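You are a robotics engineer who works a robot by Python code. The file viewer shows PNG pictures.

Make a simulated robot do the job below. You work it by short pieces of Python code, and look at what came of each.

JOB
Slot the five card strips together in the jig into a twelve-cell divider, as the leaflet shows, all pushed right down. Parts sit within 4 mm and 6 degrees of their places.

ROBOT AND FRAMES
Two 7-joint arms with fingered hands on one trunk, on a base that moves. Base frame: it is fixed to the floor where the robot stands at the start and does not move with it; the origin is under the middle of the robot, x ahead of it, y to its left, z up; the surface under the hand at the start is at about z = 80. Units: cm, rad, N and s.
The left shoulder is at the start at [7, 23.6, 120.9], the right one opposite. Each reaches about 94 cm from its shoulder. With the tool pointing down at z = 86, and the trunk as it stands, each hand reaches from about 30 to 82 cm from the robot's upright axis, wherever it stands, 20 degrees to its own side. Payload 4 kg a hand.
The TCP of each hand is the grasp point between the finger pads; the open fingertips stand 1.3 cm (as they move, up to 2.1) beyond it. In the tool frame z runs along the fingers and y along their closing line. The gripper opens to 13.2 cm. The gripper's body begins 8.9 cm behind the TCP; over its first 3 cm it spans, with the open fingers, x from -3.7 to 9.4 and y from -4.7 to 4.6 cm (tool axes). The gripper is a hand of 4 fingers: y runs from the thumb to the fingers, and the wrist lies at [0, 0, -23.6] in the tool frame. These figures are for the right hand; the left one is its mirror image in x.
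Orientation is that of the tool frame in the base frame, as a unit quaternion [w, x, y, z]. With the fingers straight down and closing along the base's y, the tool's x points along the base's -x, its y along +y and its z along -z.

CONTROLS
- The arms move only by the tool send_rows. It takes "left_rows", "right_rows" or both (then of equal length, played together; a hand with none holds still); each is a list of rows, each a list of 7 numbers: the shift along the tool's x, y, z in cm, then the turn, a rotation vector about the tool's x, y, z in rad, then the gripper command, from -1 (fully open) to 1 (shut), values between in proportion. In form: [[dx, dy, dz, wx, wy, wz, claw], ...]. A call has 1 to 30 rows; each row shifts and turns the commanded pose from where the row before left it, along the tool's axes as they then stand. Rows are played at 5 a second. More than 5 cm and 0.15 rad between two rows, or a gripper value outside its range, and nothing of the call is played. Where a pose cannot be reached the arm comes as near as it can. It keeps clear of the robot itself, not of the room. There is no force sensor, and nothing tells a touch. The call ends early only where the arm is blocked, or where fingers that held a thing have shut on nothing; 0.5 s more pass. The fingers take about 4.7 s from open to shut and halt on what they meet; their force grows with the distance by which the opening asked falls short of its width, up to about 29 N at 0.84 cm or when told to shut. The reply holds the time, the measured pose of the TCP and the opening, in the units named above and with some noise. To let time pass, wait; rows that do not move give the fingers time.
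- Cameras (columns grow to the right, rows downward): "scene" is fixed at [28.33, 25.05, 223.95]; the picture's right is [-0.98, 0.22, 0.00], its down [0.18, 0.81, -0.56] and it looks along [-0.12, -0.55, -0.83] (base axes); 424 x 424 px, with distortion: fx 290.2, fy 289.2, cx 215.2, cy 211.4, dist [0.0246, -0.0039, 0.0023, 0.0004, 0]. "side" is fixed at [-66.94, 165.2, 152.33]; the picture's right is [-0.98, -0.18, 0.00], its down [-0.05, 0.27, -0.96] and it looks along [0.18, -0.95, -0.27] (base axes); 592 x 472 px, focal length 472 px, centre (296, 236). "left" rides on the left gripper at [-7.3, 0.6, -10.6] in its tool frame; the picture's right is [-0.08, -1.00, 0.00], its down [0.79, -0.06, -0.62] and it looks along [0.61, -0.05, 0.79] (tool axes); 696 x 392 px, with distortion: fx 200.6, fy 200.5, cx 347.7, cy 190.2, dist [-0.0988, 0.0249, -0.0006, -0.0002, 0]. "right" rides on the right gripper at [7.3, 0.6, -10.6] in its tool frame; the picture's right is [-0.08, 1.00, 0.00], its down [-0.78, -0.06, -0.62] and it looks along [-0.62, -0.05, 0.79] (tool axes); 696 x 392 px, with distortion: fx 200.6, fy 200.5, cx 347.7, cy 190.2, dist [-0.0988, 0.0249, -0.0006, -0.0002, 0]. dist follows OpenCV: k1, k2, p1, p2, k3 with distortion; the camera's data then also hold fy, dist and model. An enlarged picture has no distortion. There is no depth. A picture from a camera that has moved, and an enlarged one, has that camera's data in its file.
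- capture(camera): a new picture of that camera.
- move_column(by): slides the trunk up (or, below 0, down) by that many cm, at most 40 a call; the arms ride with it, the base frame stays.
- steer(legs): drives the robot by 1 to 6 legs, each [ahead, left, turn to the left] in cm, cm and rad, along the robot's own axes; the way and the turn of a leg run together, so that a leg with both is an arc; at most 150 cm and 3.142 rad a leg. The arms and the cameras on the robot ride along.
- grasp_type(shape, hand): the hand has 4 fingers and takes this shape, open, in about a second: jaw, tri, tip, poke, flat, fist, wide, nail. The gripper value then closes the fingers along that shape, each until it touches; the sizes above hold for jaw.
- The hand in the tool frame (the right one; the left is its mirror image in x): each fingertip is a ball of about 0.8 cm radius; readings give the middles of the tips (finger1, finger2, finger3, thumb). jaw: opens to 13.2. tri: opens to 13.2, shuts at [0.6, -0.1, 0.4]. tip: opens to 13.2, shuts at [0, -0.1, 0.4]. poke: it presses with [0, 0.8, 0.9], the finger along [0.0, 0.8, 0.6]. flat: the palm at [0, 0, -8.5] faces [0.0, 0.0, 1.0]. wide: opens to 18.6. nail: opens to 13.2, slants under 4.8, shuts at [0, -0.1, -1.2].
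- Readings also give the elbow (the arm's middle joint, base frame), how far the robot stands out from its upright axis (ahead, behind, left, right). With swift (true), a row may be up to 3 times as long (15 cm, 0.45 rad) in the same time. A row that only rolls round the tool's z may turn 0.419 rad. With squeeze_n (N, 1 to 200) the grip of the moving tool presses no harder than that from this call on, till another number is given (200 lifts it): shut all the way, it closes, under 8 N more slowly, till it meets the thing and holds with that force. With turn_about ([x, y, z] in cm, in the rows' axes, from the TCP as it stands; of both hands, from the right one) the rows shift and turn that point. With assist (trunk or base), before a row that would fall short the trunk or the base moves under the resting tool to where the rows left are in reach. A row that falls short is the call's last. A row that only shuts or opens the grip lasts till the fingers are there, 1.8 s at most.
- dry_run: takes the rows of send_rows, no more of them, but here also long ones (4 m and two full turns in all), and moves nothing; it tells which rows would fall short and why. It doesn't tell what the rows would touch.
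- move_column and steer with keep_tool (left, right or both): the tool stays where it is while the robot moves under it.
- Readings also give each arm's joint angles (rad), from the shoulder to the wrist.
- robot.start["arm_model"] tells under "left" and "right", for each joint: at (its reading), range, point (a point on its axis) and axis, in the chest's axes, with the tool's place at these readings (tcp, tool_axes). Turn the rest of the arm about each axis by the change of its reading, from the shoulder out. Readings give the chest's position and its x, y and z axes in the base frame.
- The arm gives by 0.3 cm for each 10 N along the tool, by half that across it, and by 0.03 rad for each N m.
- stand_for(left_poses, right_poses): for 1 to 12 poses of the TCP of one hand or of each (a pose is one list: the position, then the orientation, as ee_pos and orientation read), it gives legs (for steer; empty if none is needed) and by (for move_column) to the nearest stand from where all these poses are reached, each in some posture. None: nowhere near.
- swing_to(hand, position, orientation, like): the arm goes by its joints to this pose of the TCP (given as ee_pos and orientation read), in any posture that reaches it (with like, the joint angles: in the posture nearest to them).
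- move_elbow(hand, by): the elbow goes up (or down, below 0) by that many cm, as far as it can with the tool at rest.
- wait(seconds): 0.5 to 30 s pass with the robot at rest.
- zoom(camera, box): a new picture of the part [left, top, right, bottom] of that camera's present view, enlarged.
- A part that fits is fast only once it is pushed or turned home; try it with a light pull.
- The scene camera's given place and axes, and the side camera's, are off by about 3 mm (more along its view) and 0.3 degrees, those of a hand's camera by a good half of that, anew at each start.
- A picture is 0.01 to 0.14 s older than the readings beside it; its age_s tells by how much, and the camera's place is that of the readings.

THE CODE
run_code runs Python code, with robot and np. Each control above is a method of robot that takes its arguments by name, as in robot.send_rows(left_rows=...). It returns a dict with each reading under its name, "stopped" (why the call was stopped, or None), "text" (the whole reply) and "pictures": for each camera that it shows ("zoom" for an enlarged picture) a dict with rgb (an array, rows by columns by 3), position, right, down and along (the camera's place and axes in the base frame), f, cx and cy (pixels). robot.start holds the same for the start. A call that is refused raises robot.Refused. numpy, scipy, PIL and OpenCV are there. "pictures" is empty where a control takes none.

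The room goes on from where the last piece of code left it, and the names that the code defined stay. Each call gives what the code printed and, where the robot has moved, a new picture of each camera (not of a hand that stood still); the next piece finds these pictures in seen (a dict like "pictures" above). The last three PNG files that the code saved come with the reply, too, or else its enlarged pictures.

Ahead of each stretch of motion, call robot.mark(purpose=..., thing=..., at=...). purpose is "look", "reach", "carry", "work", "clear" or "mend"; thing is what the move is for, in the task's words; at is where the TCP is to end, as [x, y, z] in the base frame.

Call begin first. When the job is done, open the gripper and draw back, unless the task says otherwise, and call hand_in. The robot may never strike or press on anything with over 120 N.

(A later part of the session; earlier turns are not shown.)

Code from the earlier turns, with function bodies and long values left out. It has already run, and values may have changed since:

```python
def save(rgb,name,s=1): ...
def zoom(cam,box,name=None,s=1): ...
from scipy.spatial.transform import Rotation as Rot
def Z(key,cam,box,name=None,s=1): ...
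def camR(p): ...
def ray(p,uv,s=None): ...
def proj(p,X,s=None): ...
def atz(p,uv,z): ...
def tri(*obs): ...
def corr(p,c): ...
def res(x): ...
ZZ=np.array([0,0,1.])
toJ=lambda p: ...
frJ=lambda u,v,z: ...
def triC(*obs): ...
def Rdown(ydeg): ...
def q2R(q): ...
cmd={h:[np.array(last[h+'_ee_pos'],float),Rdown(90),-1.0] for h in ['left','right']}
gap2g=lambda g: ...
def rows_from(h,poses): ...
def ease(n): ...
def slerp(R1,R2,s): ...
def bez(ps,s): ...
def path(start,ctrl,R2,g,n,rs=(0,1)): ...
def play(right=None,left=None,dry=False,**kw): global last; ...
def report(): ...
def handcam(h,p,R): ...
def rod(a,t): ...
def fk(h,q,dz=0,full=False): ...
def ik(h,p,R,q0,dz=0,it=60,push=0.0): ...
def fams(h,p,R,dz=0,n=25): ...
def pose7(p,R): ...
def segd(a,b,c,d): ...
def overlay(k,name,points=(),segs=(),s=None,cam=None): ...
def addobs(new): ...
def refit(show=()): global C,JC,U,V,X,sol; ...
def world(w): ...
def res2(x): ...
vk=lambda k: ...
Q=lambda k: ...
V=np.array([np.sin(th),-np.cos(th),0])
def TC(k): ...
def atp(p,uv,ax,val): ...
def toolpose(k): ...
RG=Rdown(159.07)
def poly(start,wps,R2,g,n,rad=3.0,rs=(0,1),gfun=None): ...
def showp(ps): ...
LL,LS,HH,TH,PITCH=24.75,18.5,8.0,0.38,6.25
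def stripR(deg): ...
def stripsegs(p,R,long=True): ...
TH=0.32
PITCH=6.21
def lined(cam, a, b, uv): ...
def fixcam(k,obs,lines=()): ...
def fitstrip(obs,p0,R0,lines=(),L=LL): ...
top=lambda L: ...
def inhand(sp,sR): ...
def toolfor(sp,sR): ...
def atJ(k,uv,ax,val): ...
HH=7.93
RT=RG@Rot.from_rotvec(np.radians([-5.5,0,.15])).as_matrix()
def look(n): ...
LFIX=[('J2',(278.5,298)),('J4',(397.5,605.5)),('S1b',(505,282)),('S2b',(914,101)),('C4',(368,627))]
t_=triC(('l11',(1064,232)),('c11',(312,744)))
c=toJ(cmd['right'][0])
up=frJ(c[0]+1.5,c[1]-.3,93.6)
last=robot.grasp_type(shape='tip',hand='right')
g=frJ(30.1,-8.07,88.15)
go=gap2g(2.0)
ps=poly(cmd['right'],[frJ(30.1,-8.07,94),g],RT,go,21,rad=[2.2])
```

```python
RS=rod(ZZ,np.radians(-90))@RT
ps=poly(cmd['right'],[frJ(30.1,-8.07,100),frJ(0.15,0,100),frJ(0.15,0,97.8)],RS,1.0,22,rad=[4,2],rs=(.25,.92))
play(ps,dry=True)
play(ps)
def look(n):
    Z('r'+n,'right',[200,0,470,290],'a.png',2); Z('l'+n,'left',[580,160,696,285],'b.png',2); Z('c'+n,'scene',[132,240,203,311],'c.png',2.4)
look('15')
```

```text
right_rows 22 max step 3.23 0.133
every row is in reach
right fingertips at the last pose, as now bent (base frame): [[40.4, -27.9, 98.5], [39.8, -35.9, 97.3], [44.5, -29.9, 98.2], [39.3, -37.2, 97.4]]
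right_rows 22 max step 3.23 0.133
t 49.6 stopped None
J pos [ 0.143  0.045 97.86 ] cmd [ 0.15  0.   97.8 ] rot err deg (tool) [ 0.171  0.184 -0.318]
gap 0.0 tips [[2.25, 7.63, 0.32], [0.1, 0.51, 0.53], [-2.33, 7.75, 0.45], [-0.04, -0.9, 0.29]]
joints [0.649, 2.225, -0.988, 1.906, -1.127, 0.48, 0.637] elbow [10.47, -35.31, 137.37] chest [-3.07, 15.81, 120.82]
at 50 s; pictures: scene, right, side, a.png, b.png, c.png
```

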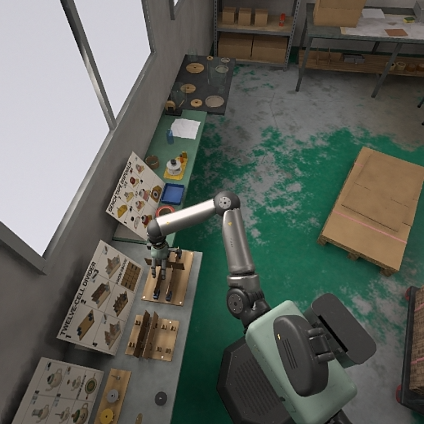

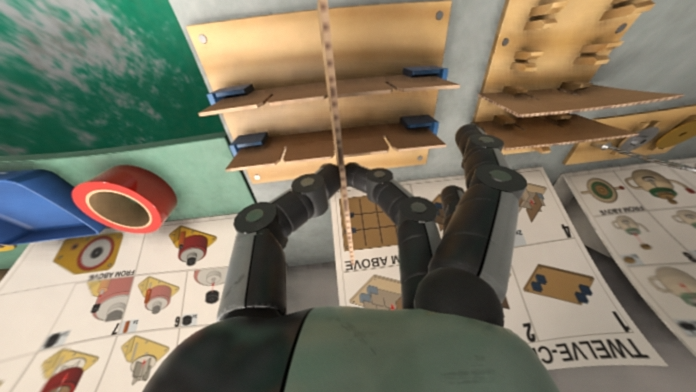

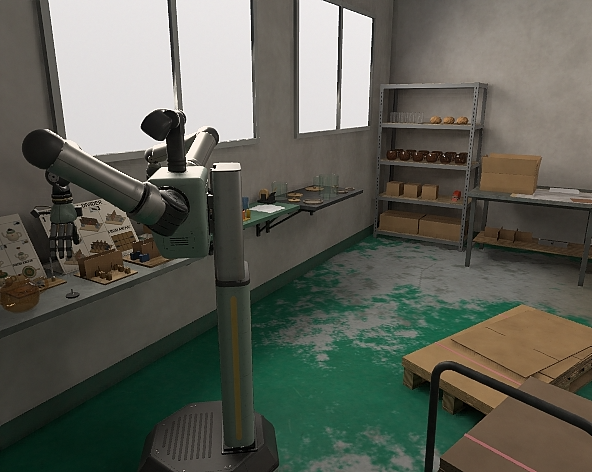

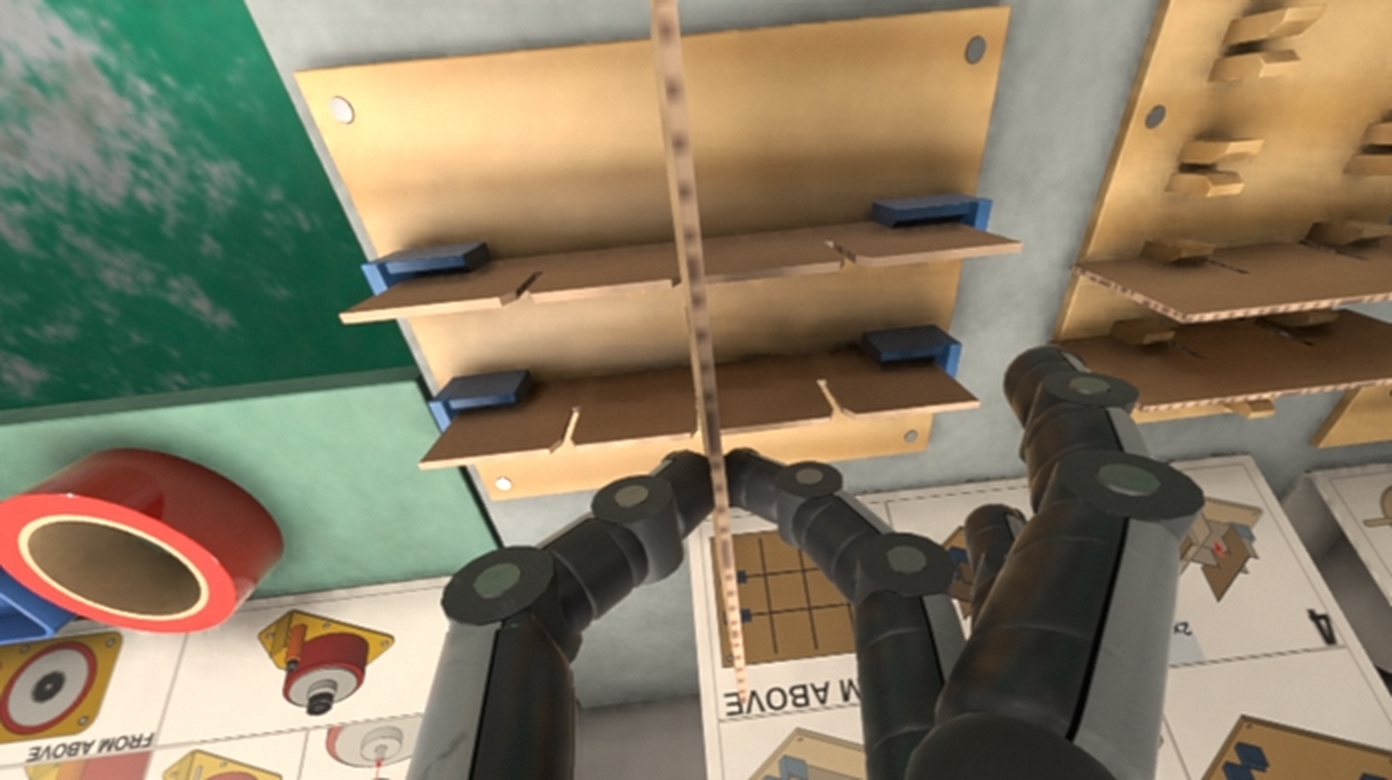

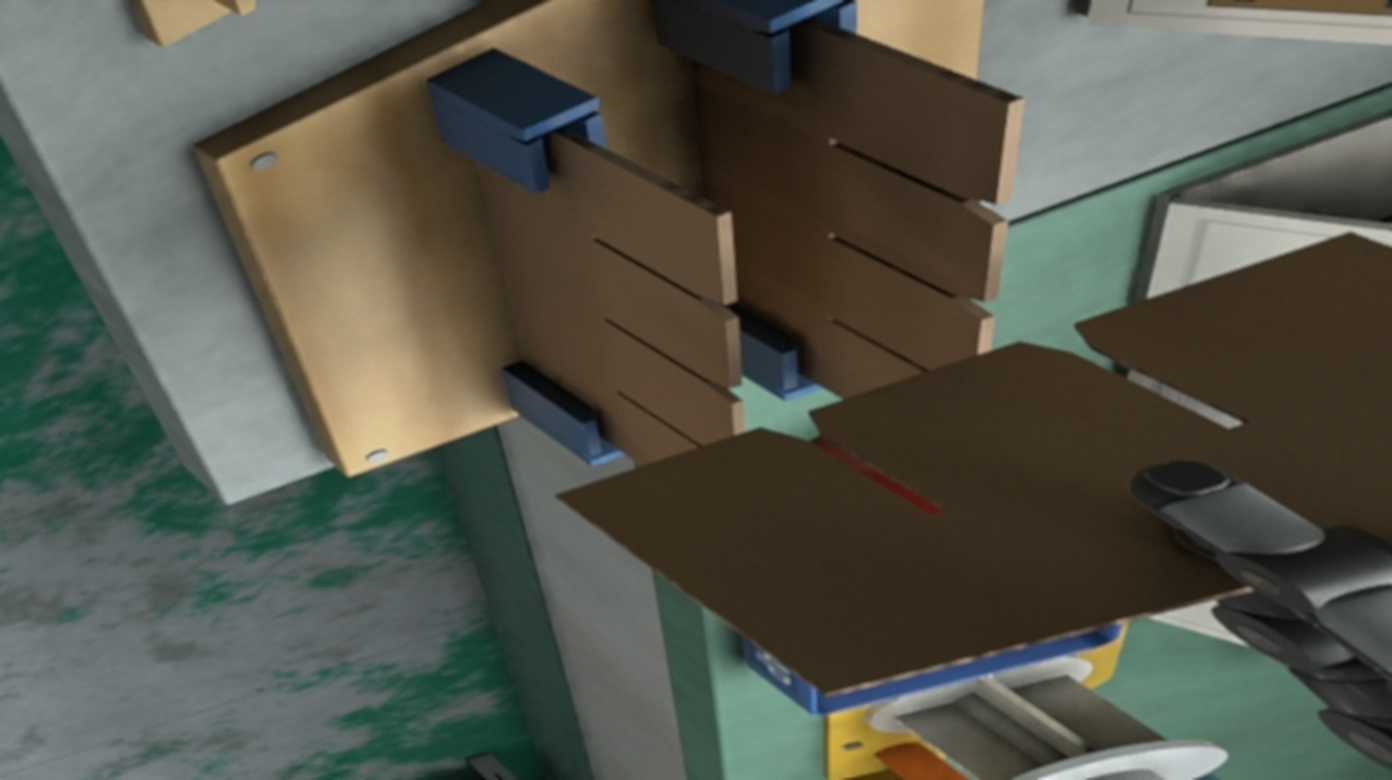

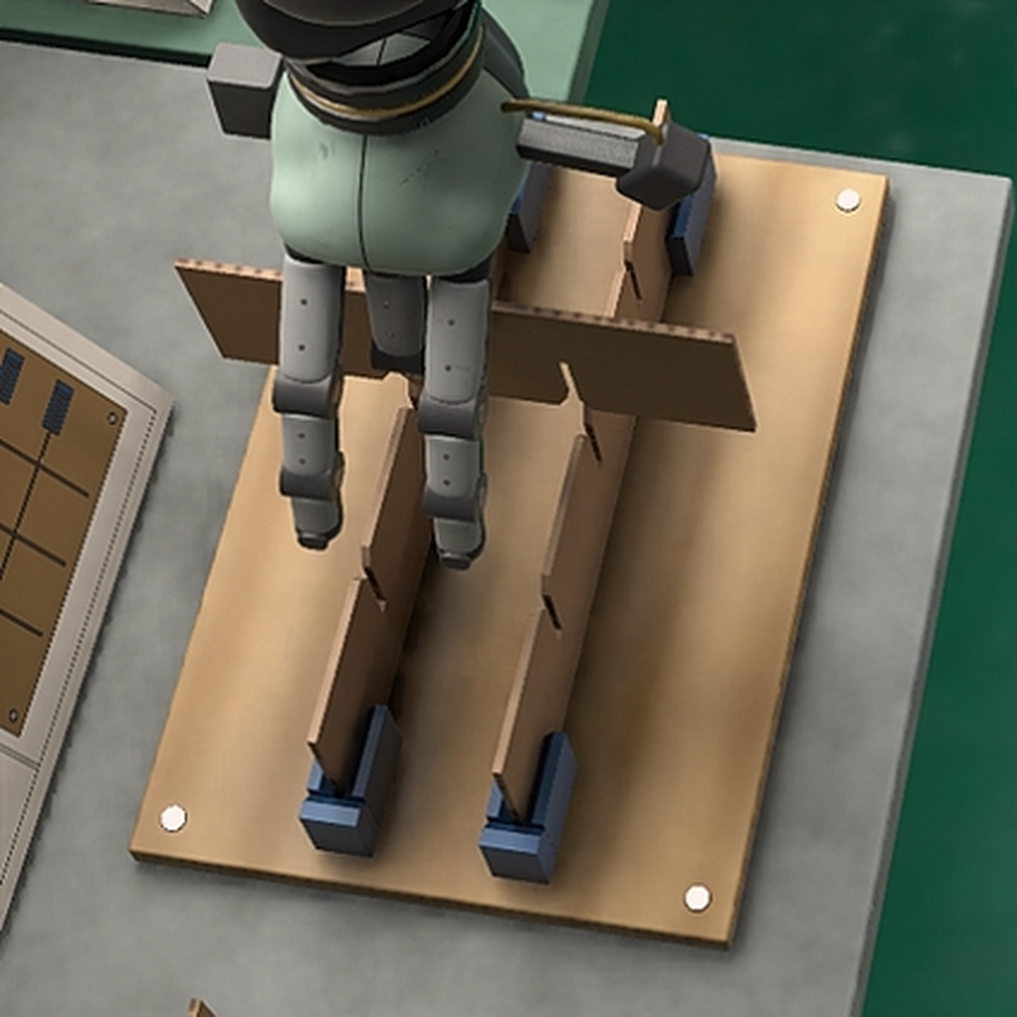

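```python
LFIX2=[('J2',(263,161)),('J4',(376,456)),('C4',(349,476)),((12.43,-3.133,89.148),(725,213)),((12.352,3.113,89.134),(1016,98))]
fixcam('l15',LFIX2)
fixcam('r15',[('J4',(342,110)),('J2',(975,49.5)),('J3',(503.5,484)),('J1',(910.5,436)),('R1',(1155,116))])
print('L1',triC(('r15',(340,319)),('c12',(663,101)),('l12',(784,687))),triC(('r15',(1022,247)),('c12',(497,774)),('l12',(759,353))))
print('L2',triC(('r15',(419,466)),('c12',(497,76)),('l12',(1015,621))),triC(('r15',(980,404)),('c12',(312,744)),('l12',(1064,233))))
h=TH/2
sp,sR=fitstrip([('l15',(-LS/2,h,0),(556,496)),('l15',(-LS/2,h,HH),(824,693)),('l15',(LS/2,h,0),(1351,232)),('c15',(-LS/2,0,HH),(733,338)),('c15',(-LS/2,h,0),(755,432)),('c15',(LS/2,0,HH),(177,262)),('c15',(LS/2,h,0),(224,358))],frJ(0,0,90.5),stripR(-90),[('r15',*top(LS),(666,0)),('r15',*top(LS),(717,470)),('r15',*top(LS),(742,700))],L=LS)
hp,hR=inhand(sp,sR)
overlay('l15','a.png',[],stripsegs(sp,sR,False)); overlay('r15','b.png',[frJ(u,v,89.14) for u in (-PITCH,0,PITCH) for v in (-3.11,3.11)],stripsegs(sp,sR,False))
```

```text
l15 cam [0.057 0.057 0.063] [-0.006  0.081  0.039] res [ 1.7 -0.2  0.6 -0.9  0.1 -0.1 -1.   0.2 -0.2  0.7]
r15 cam [ 0.105  0.02  -0.049] [0.033 0.022 0.166] res [-0.8 -0.   0.4  0.3  0.3 -0.7  0.5 -0.3  0.1  0.5]
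L1 (array([-12.414,  -3.123,  89.17 ]), [0.05, 0.05, 0.02]) (array([12.43 , -3.121, 89.158]), [0.03, 0.03, 0.0])
L2 (array([-12.431,   2.973,  89.288]), [0.03, 0.02, 0.02]) (array([12.344,  3.142, 89.144]), [0.06, 0.05, 0.02])
bottom centre [-0.058  0.024 90.491] roll,pitch,yaw [-1.868 -0.313  0.314] sd [0.016 0.029 0.021] [0.238 0.065 0.105]
res [ 0.1 -1.3  0.5 -0.3 -0.2  1.3  0.2 -0.1 -0.8 -0.2  0.8 -0.1  0.3  0.4 -0.4  0.8  1.4]
corners [[-0.01, 9.27, 90.54], [-0.11, -9.23, 90.44], [0.25, 9.23, 98.47], [0.15, -9.27, 98.37]]
strip in hand [-0.025 -0.907  7.255] [ 7.367 -0.301 -0.441]
at 50 s; pictures: a.png, b.png
```

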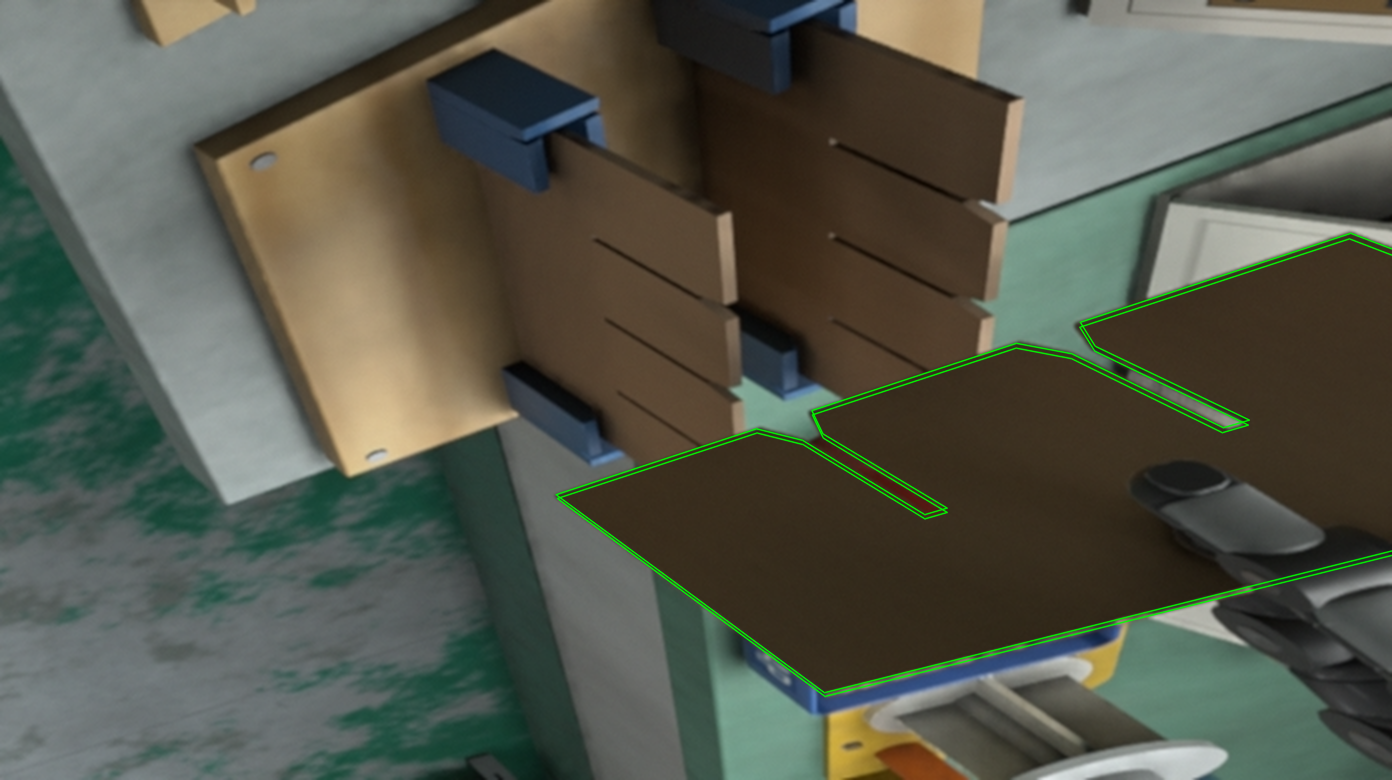

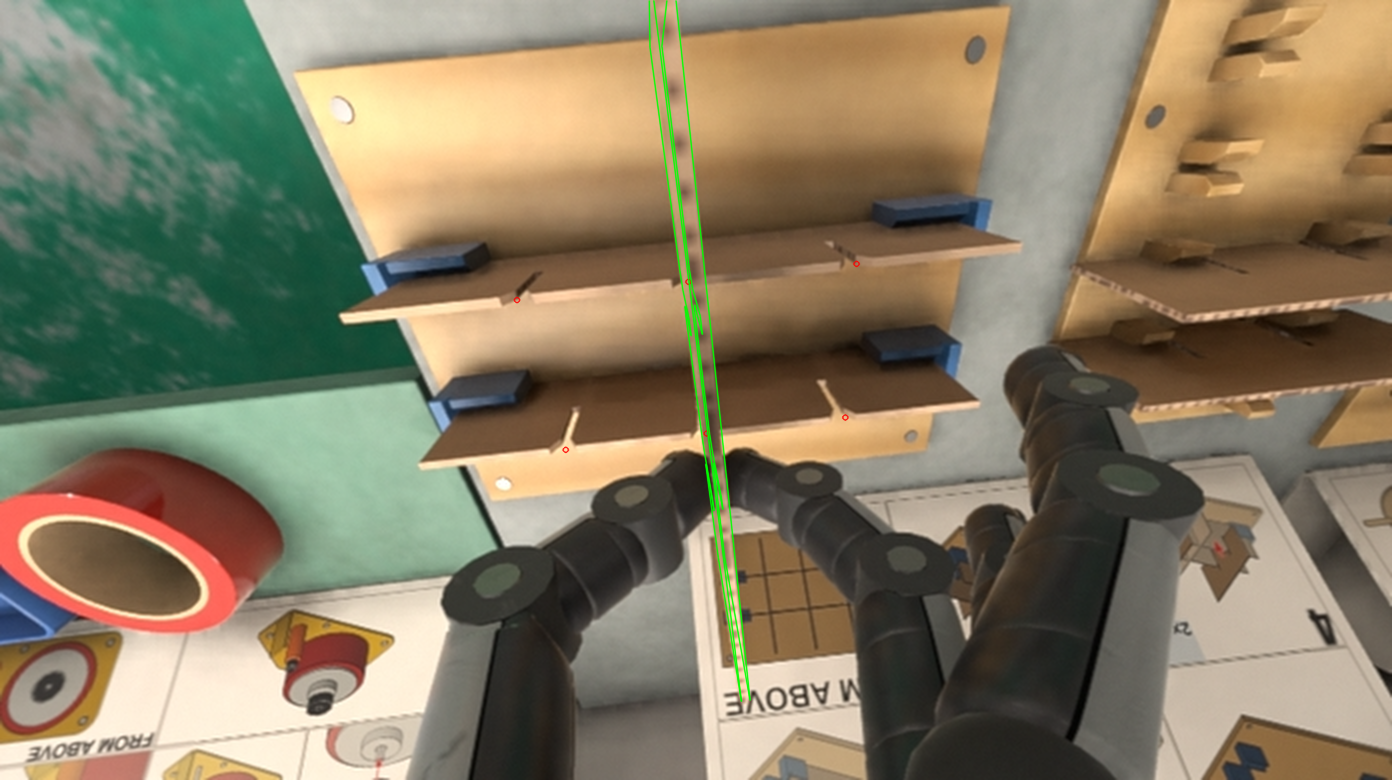

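```python
p1,R1=toolfor(frJ(-0.02,-0.03,89.5),stripR(-90))
robot.mark(purpose='work',thing='first short card strip',at=(p1-8.45*ZZ).tolist())
ps=path(cmd['right'],[p1],R1,1.,3)+[(p1-ZZ*d,R1,1.) for d in (.4,.8,1.2,1.65,2.15,2.75,3.3)]
play(ps); look('16')
```

```text
right_rows 10 max step 0.6 0.016
t 51.9 stopped None
J pos [-0.093 -0.122 93.54 ] cmd [-0.051 -0.014 93.512] rot err deg (tool) [ 0.056 -0.104 -0.169]
gap 0.0 tips [[2.25, 7.63, 0.32], [0.1, 0.51, 0.53], [-2.33, 7.75, 0.45], [-0.04, -0.9, 0.29]]
joints [0.686, 2.175, -1.117, 1.89, -1.037, 0.438, 0.63] elbow [11.08, -35.81, 135.41] chest [-3.07, 15.8, 120.82]
at 52 s; pictures: scene, right, side, a.png, b.png, c.png
```

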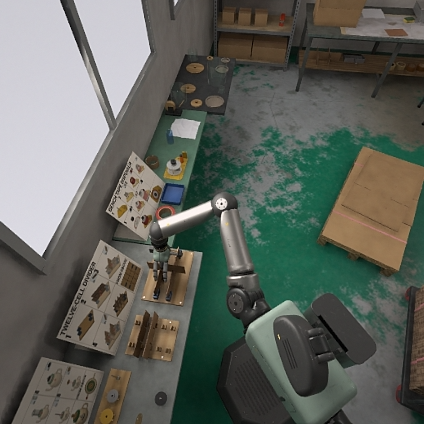

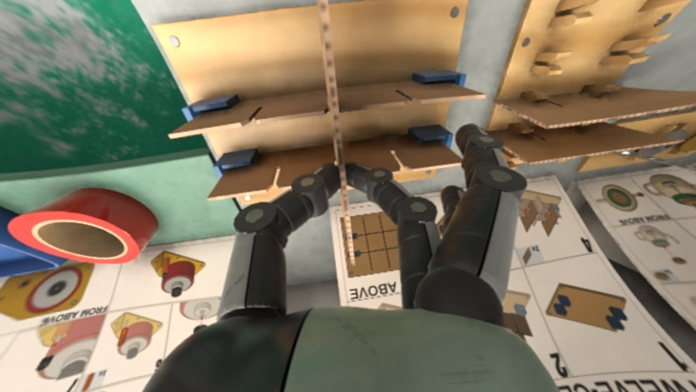

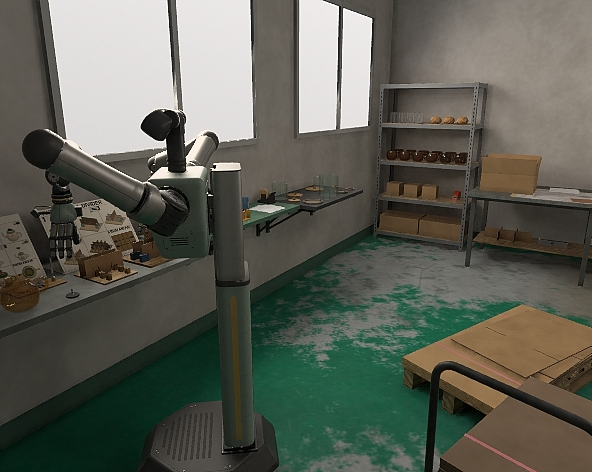

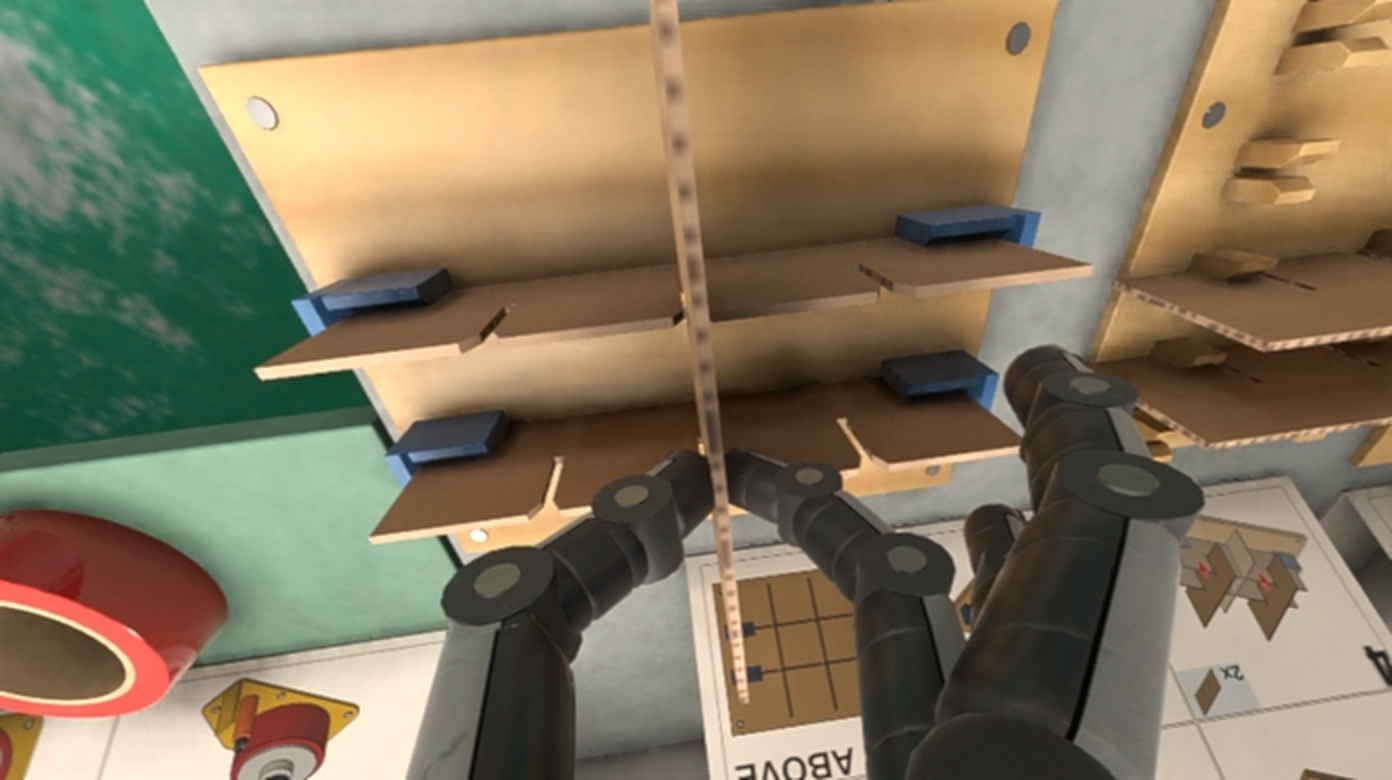

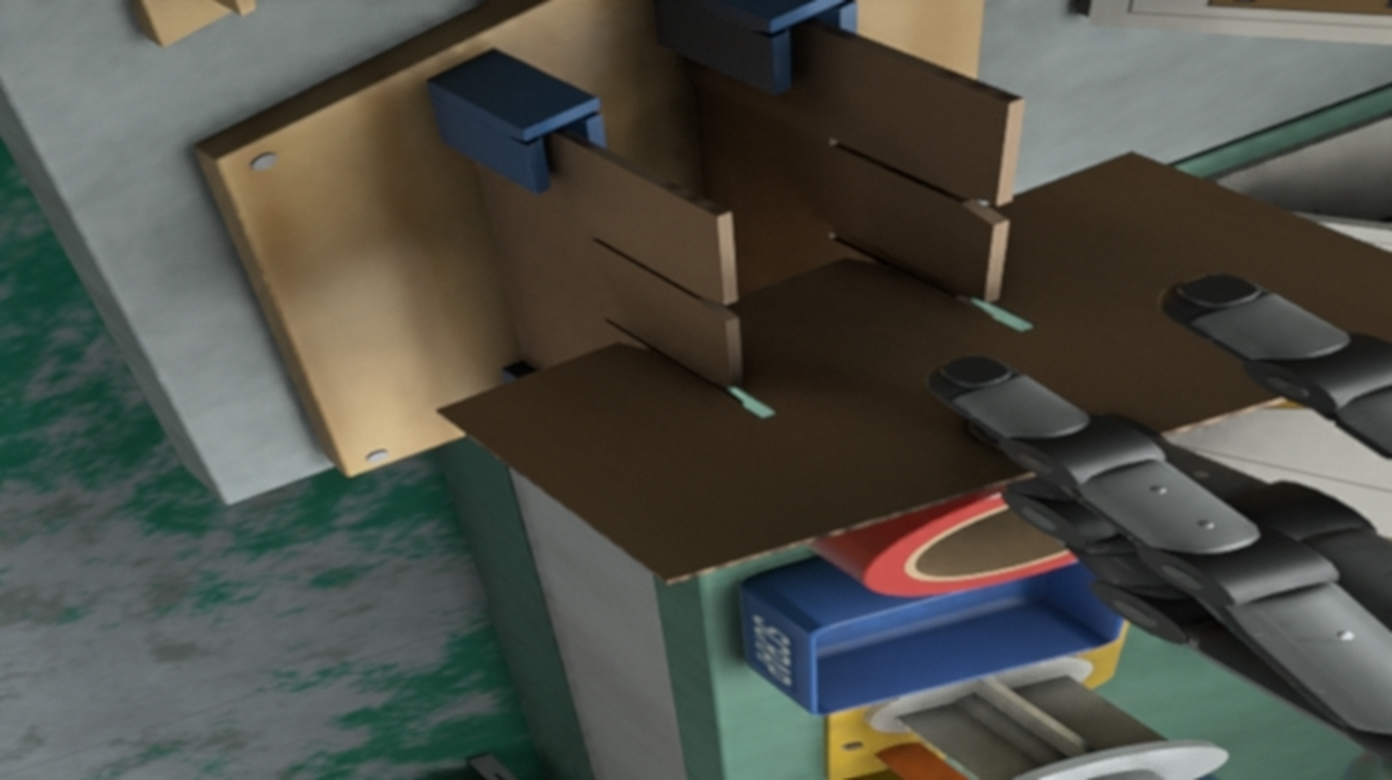

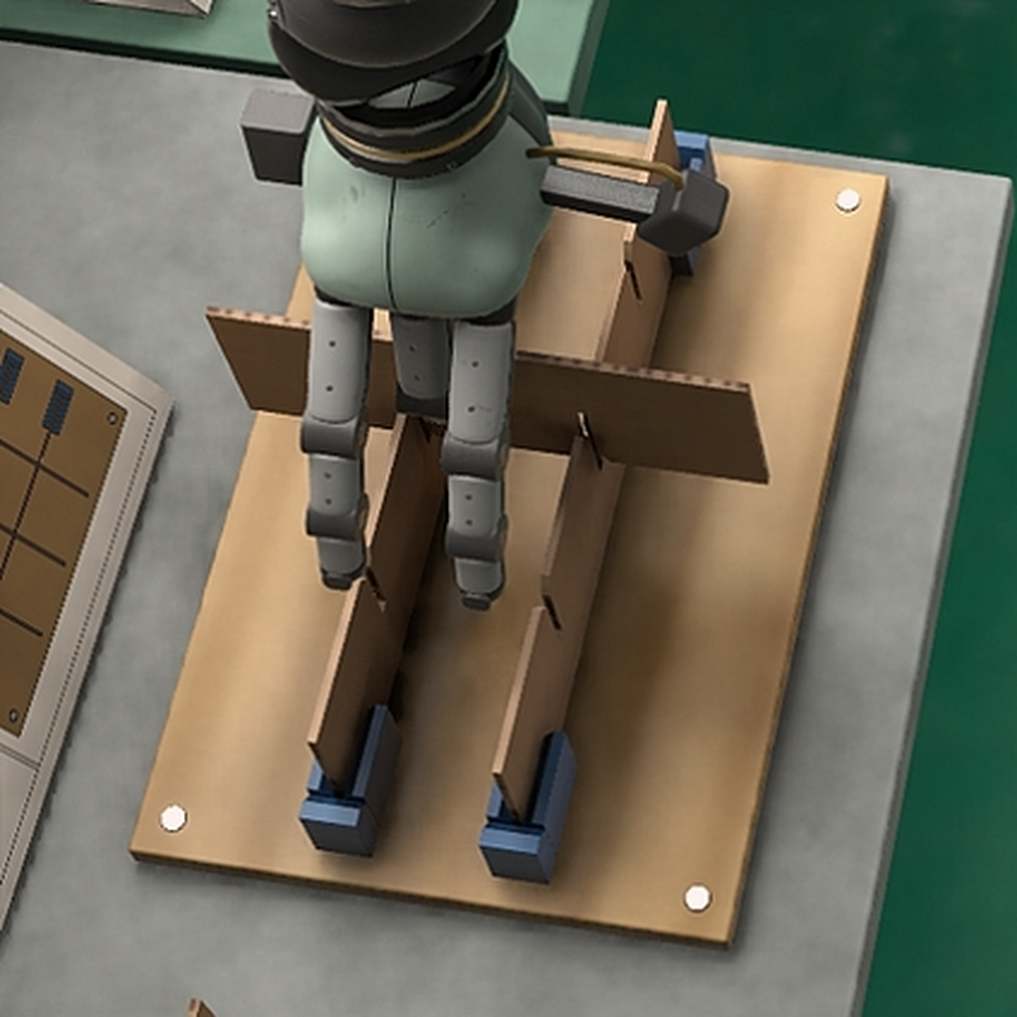

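```python
def pushdown(p1,R1,zb,zs):
    piv=np.array([0,-.18,.42]); c=p1+R1@piv; out=[]
    for z in zs:
        s=np.clip((83.9-z)/(83.9-81.6),0,1); R=R1@rod([1,0,0],-np.radians(5)*s)
        out.append((c+(z-zb)*ZZ-R@piv,R,1.))
    return out
play(pushdown(p1+.03*V,R1,89.5,[85.8,85.3,84.8,84.3,83.7,83.0,82.3,81.75,81.35,81.1,80.97])); look('17')
```

```text
right_rows 11 max step 0.7 0.027
t 54.4 stopped None
J pos [-0.095 -0.045 88.52 ] cmd [-0.089  0.016 88.291] rot err deg (tool) [-0.246 -0.246 -0.346]
gap 0.0 tips [[2.25, 7.63, 0.32], [0.1, 0.51, 0.53], [-2.33, 7.71, 0.36], [-0.04, -0.9, 0.29]]
joints [0.733, 2.115, -1.299, 1.831, -0.878, 0.449, 0.592] elbow [11.71, -36.82, 132.64] chest [-3.12, 15.85, 120.84]
at 54 s; pictures: scene, right, side, a.png, b.png, c.png
```

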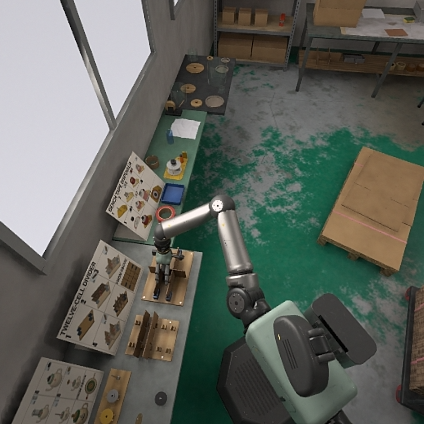

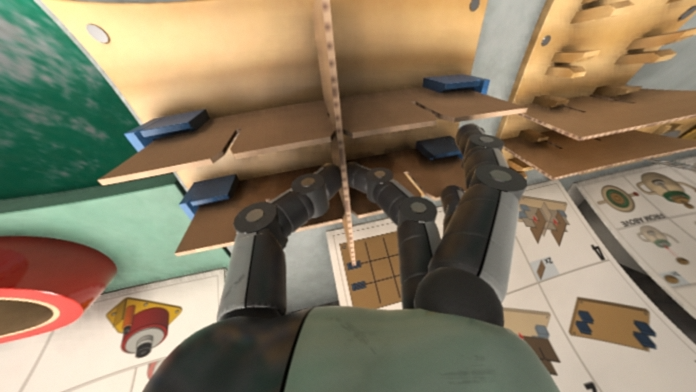

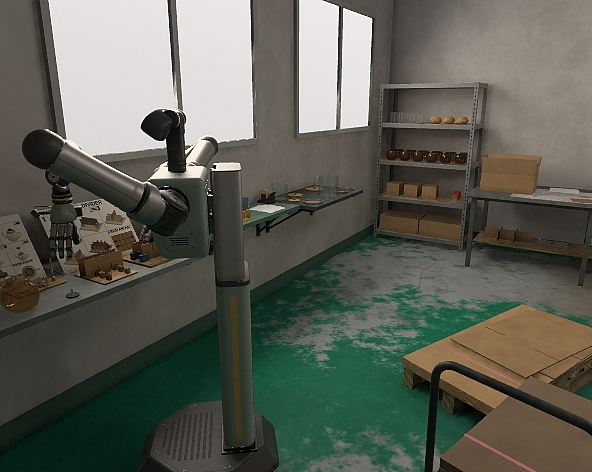

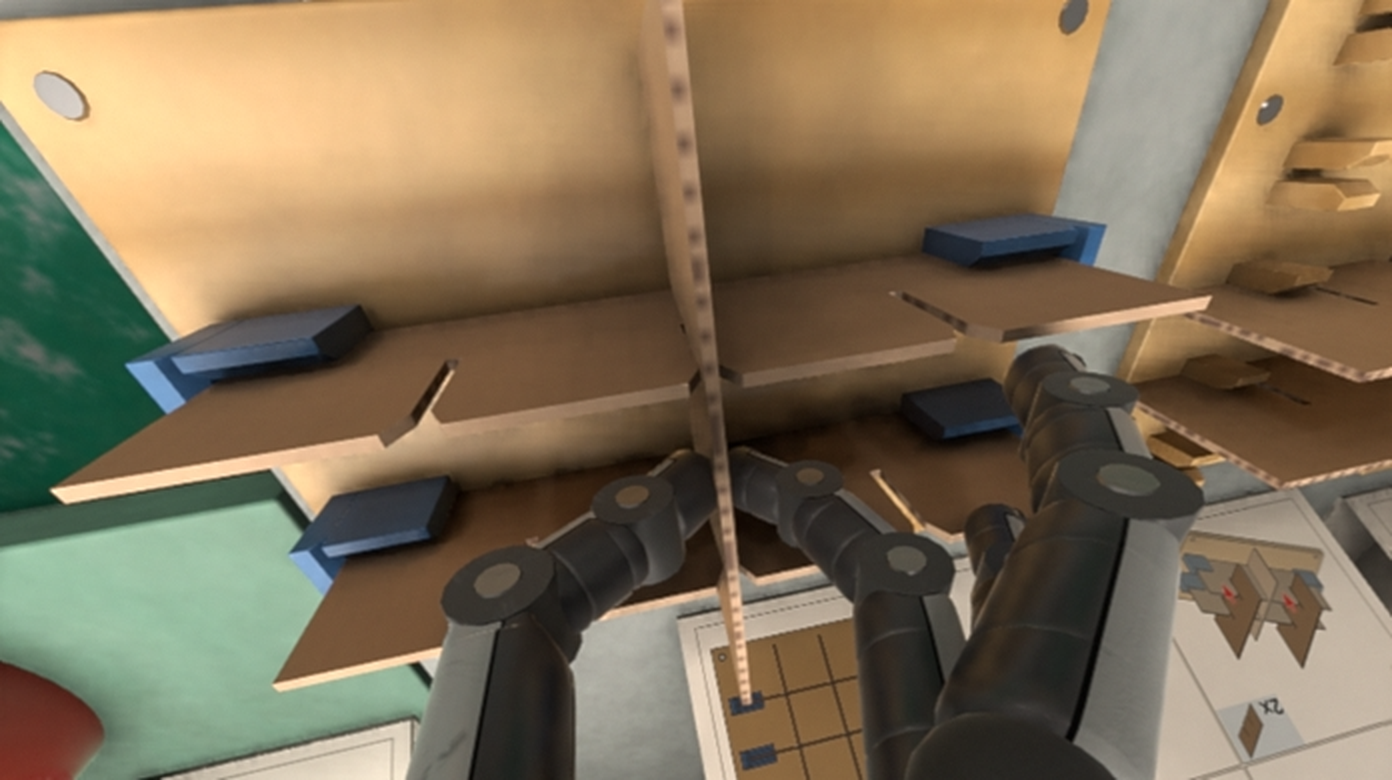

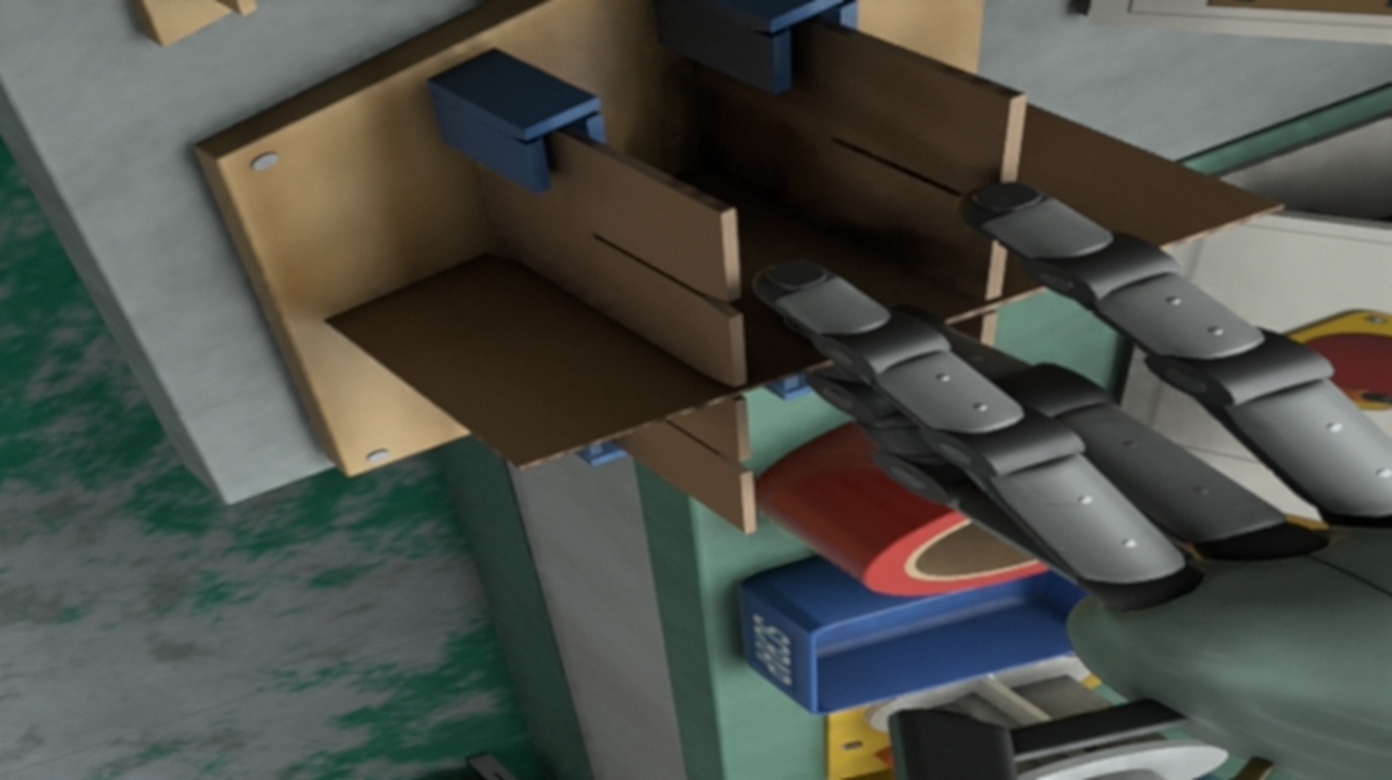

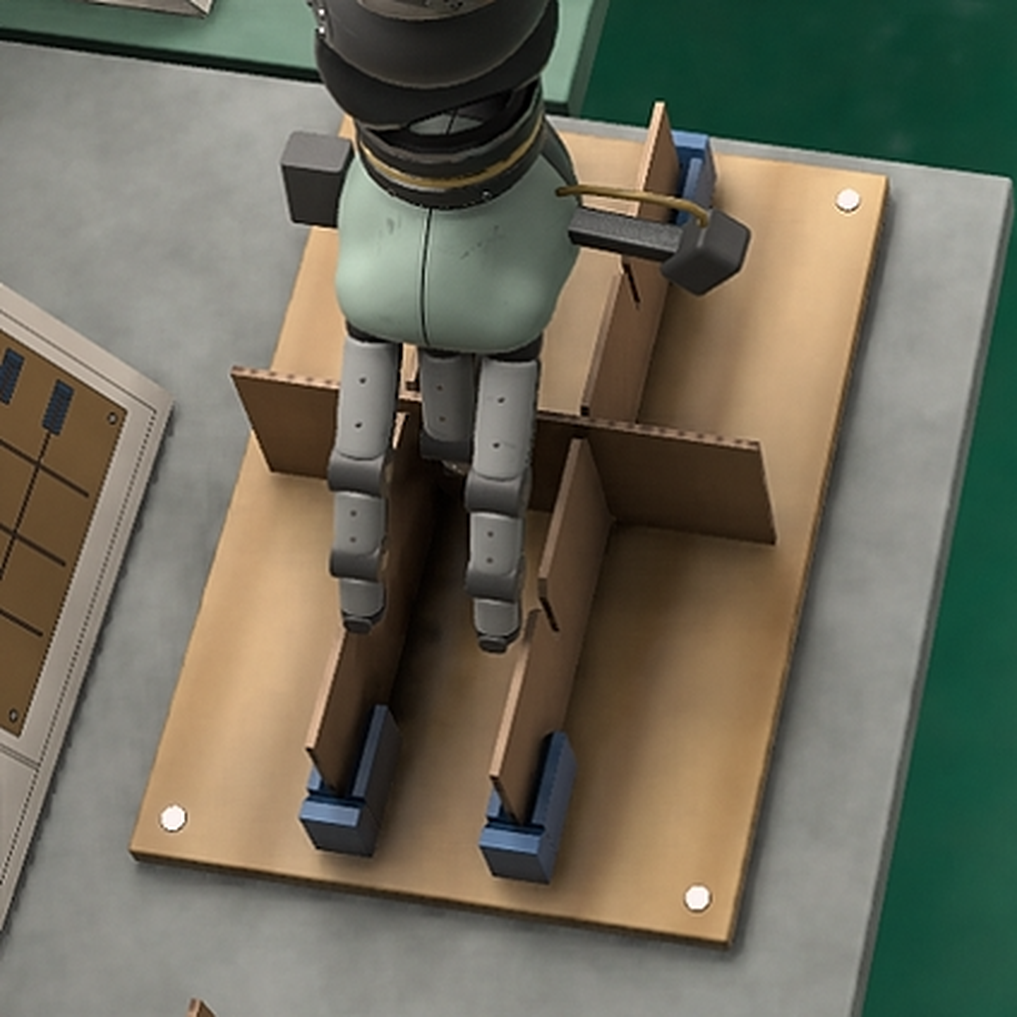

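```python
HOLD=[(toJ(atz(Q('l15'),uv,z)),uv) for uv,z in [((598,98),84.5),((782,94),84.5),((429,79),81.19),((593,465),84.5),((1092,22),80.2)]]
LFIX2=[('J2',(263.5,161)),('J4',(376.5,456)),('C4',(349,476))]+[(tuple(p),uv) for p,uv in HOLD]
fixcam('l17',LFIX2)
sp2,sR2=fitstrip([('l17',(-LS/2,h,0),(326,320)),('l17',(-LS/2,h,HH),(519,466)),('l17',(LS/2,h,HH),(1283,204)),('c17',(-LS/2,0,HH),(757,443)),('c17',(-LS/2,h,0),(776,544)),('c17',(LS/2,0,HH),(233,370)),('c17',(LS/2,h,0),(271,471))],frJ(0,0,81.2),stripR(-90),L=LS)
g=frJ(30.1,0.36,88.15); go=gap2g(1.7)
RT2=RG@Rot.from_rotvec(np.radians([-6.5,0,.2])).as_matrix()
c=toJ(cmd['right'][0])
ps=poly(cmd['right'],[frJ(c[0],c[1],94.5),frJ(30.1,0.36,94),g],RT2,go,25,rad=[3.3,2.2],rs=(.23,.82))
play(ps,dry=True); showp(ps)
```

```text
l17 cam [0.079 0.035 0.017] [-0.031  0.056  0.019] res [ 1.2 -0.1  0.2 -0.9  0.2 -0.1 -0.2  0.2 -0.3  0.2 -0.1  0.2  0.  -0.  -0.1  0.2]
bottom centre [ 0.275  0.067 81.254] roll,pitch,yaw [ 2.113 -0.169  0.167] sd [0.023 0.043 0.034] [0.328 0.145 0.178]
res [-0.6 -0.4  0.9  0.6 -0.9  2.   0.5  1.  -2.2 -1.2 -0.7  0.2 -0.7  0.2]
corners [[0.3, 9.32, 81.28], [0.25, -9.18, 81.23], [0.01, 9.29, 89.21], [-0.04, -9.21, 89.15]]
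right_rows 25 max step 3.05 0.133
every row is in reach
right fingertips at the last pose, as now bent (base frame): [[42.5, -7.9, 88.7], [50.0, -8.3, 87.7], [44.0, -3.6, 88.6], [51.3, -8.8, 87.7]]
[-0.09  0.02 88.41] 68.5 0.74
[-0.09  0.02 88.75] 68.5 0.74
[-0.09  0.02 89.3 ] 68.5 0.74
[-0.09  0.02 90.04] 68.5 0.74
[-0.09  0.02 90.94] 68.5 0.74
[-0.01  0.02 91.98] 69.4 0.74
[ 0.54  0.02 93.12] 73.3 0.74
[ 2.12  0.04 94.1 ] 78.4 0.74
[ 4.74  0.07 94.42] 84.2 0.74
[ 7.61  0.1  94.37] 90.8 0.74
[10.58  0.14 94.32] 97.9 0.74
[13.61  0.17 94.27] 105.3 0.74
[16.66  0.21 94.22] 113.0 0.74
[19.68  0.24 94.17] 120.6 0.74
[22.65  0.28 94.12] 128.0 0.74
[25.53  0.31 94.08] 135.2 0.74
[28.26  0.34 94.01] 141.8 0.74
[29.66  0.35 93.  ] 147.8 0.74
[30.02  0.36 91.84] 153.0 0.74
[30.1   0.36 90.79] 157.2 0.74
[30.1   0.36 89.89] 158.9 0.74
[30.1   0.36 89.16] 158.9 0.74
[30.1   0.36 88.61] 158.9 0.74
[30.1   0.36 88.27] 158.9 0.74
[30.1   0.36 88.15] 158.9 0.74
at 54 s; pictures: scene, side
```

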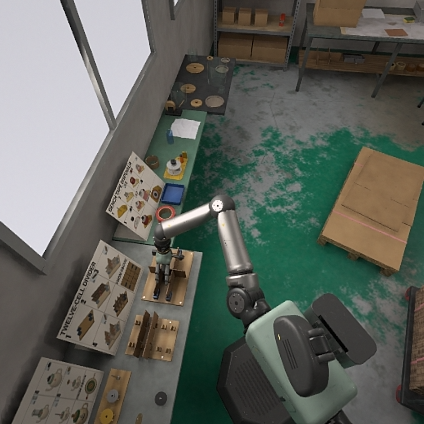

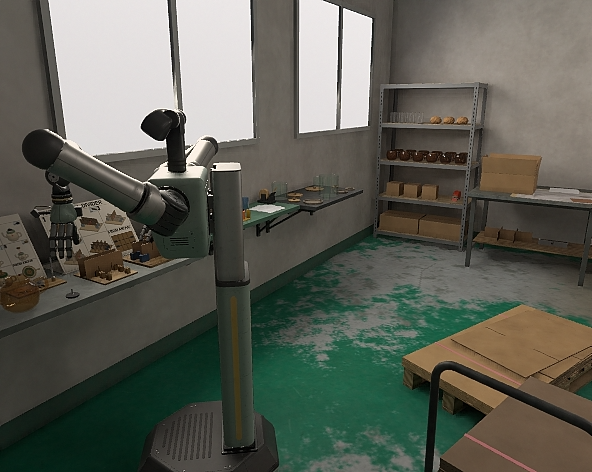

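```python
g=frJ(30.1,0.38,88.25)
robot.mark(purpose='clear',thing='first short card strip',at=cmd['right'][0].tolist())
play([(cmd['right'][0],cmd['right'][1],go)])
assert last['stopped'] is None and last['right_finger_gap']>1.2
robot.mark(purpose='reach',thing='second short card strip',at=g.tolist())
play(poly(cmd['right'],[frJ(c[0],c[1],94.5),frJ(30.1,0.38,94),g],RT2,go,25,rad=[3.3,2.2],rs=(.23,.80)))
look('18')
```

```text
right_rows 1 max step 0.0 0.0
t 56.1 stopped None
J pos [-0.113 -0.007 88.06 ] cmd [-0.089  0.016 88.291] rot err deg (tool) [-0.181  0.077 -0.198]
gap 1.78 tips [[2.29, 10.33, -1.21], [0.06, 1.63, 0.54], [-2.23, 10.01, -0.96], [-0.01, -1.86, 0.37]]
joints [0.731, 2.112, -1.304, 1.831, -0.874, 0.447, 0.592] elbow [11.71, -37.03, 133.01] chest [-3.07, 15.8, 120.82]
right_rows 25 max step 3.04 0.138
t 61.6 stopped None
J pos [30.182  0.185 88.29 ] cmd [30.1   0.38 88.25] rot err deg (tool) [-0.053  0.239 -0.311]
gap 1.77 tips [[2.24, 10.09, -1.02], [0.06, 1.63, 0.54], [-2.33, 10.01, -0.98], [-0.02, -1.82, 0.36]]
joints [-0.682, 2.218, 0.253, 1.965, -0.911, 0.37, -0.091] elbow [34.63, -25.06, 135.57] chest [-3.05, 15.86, 120.72]
at 62 s; pictures: scene, right, side, a.png, b.png, c.png
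```

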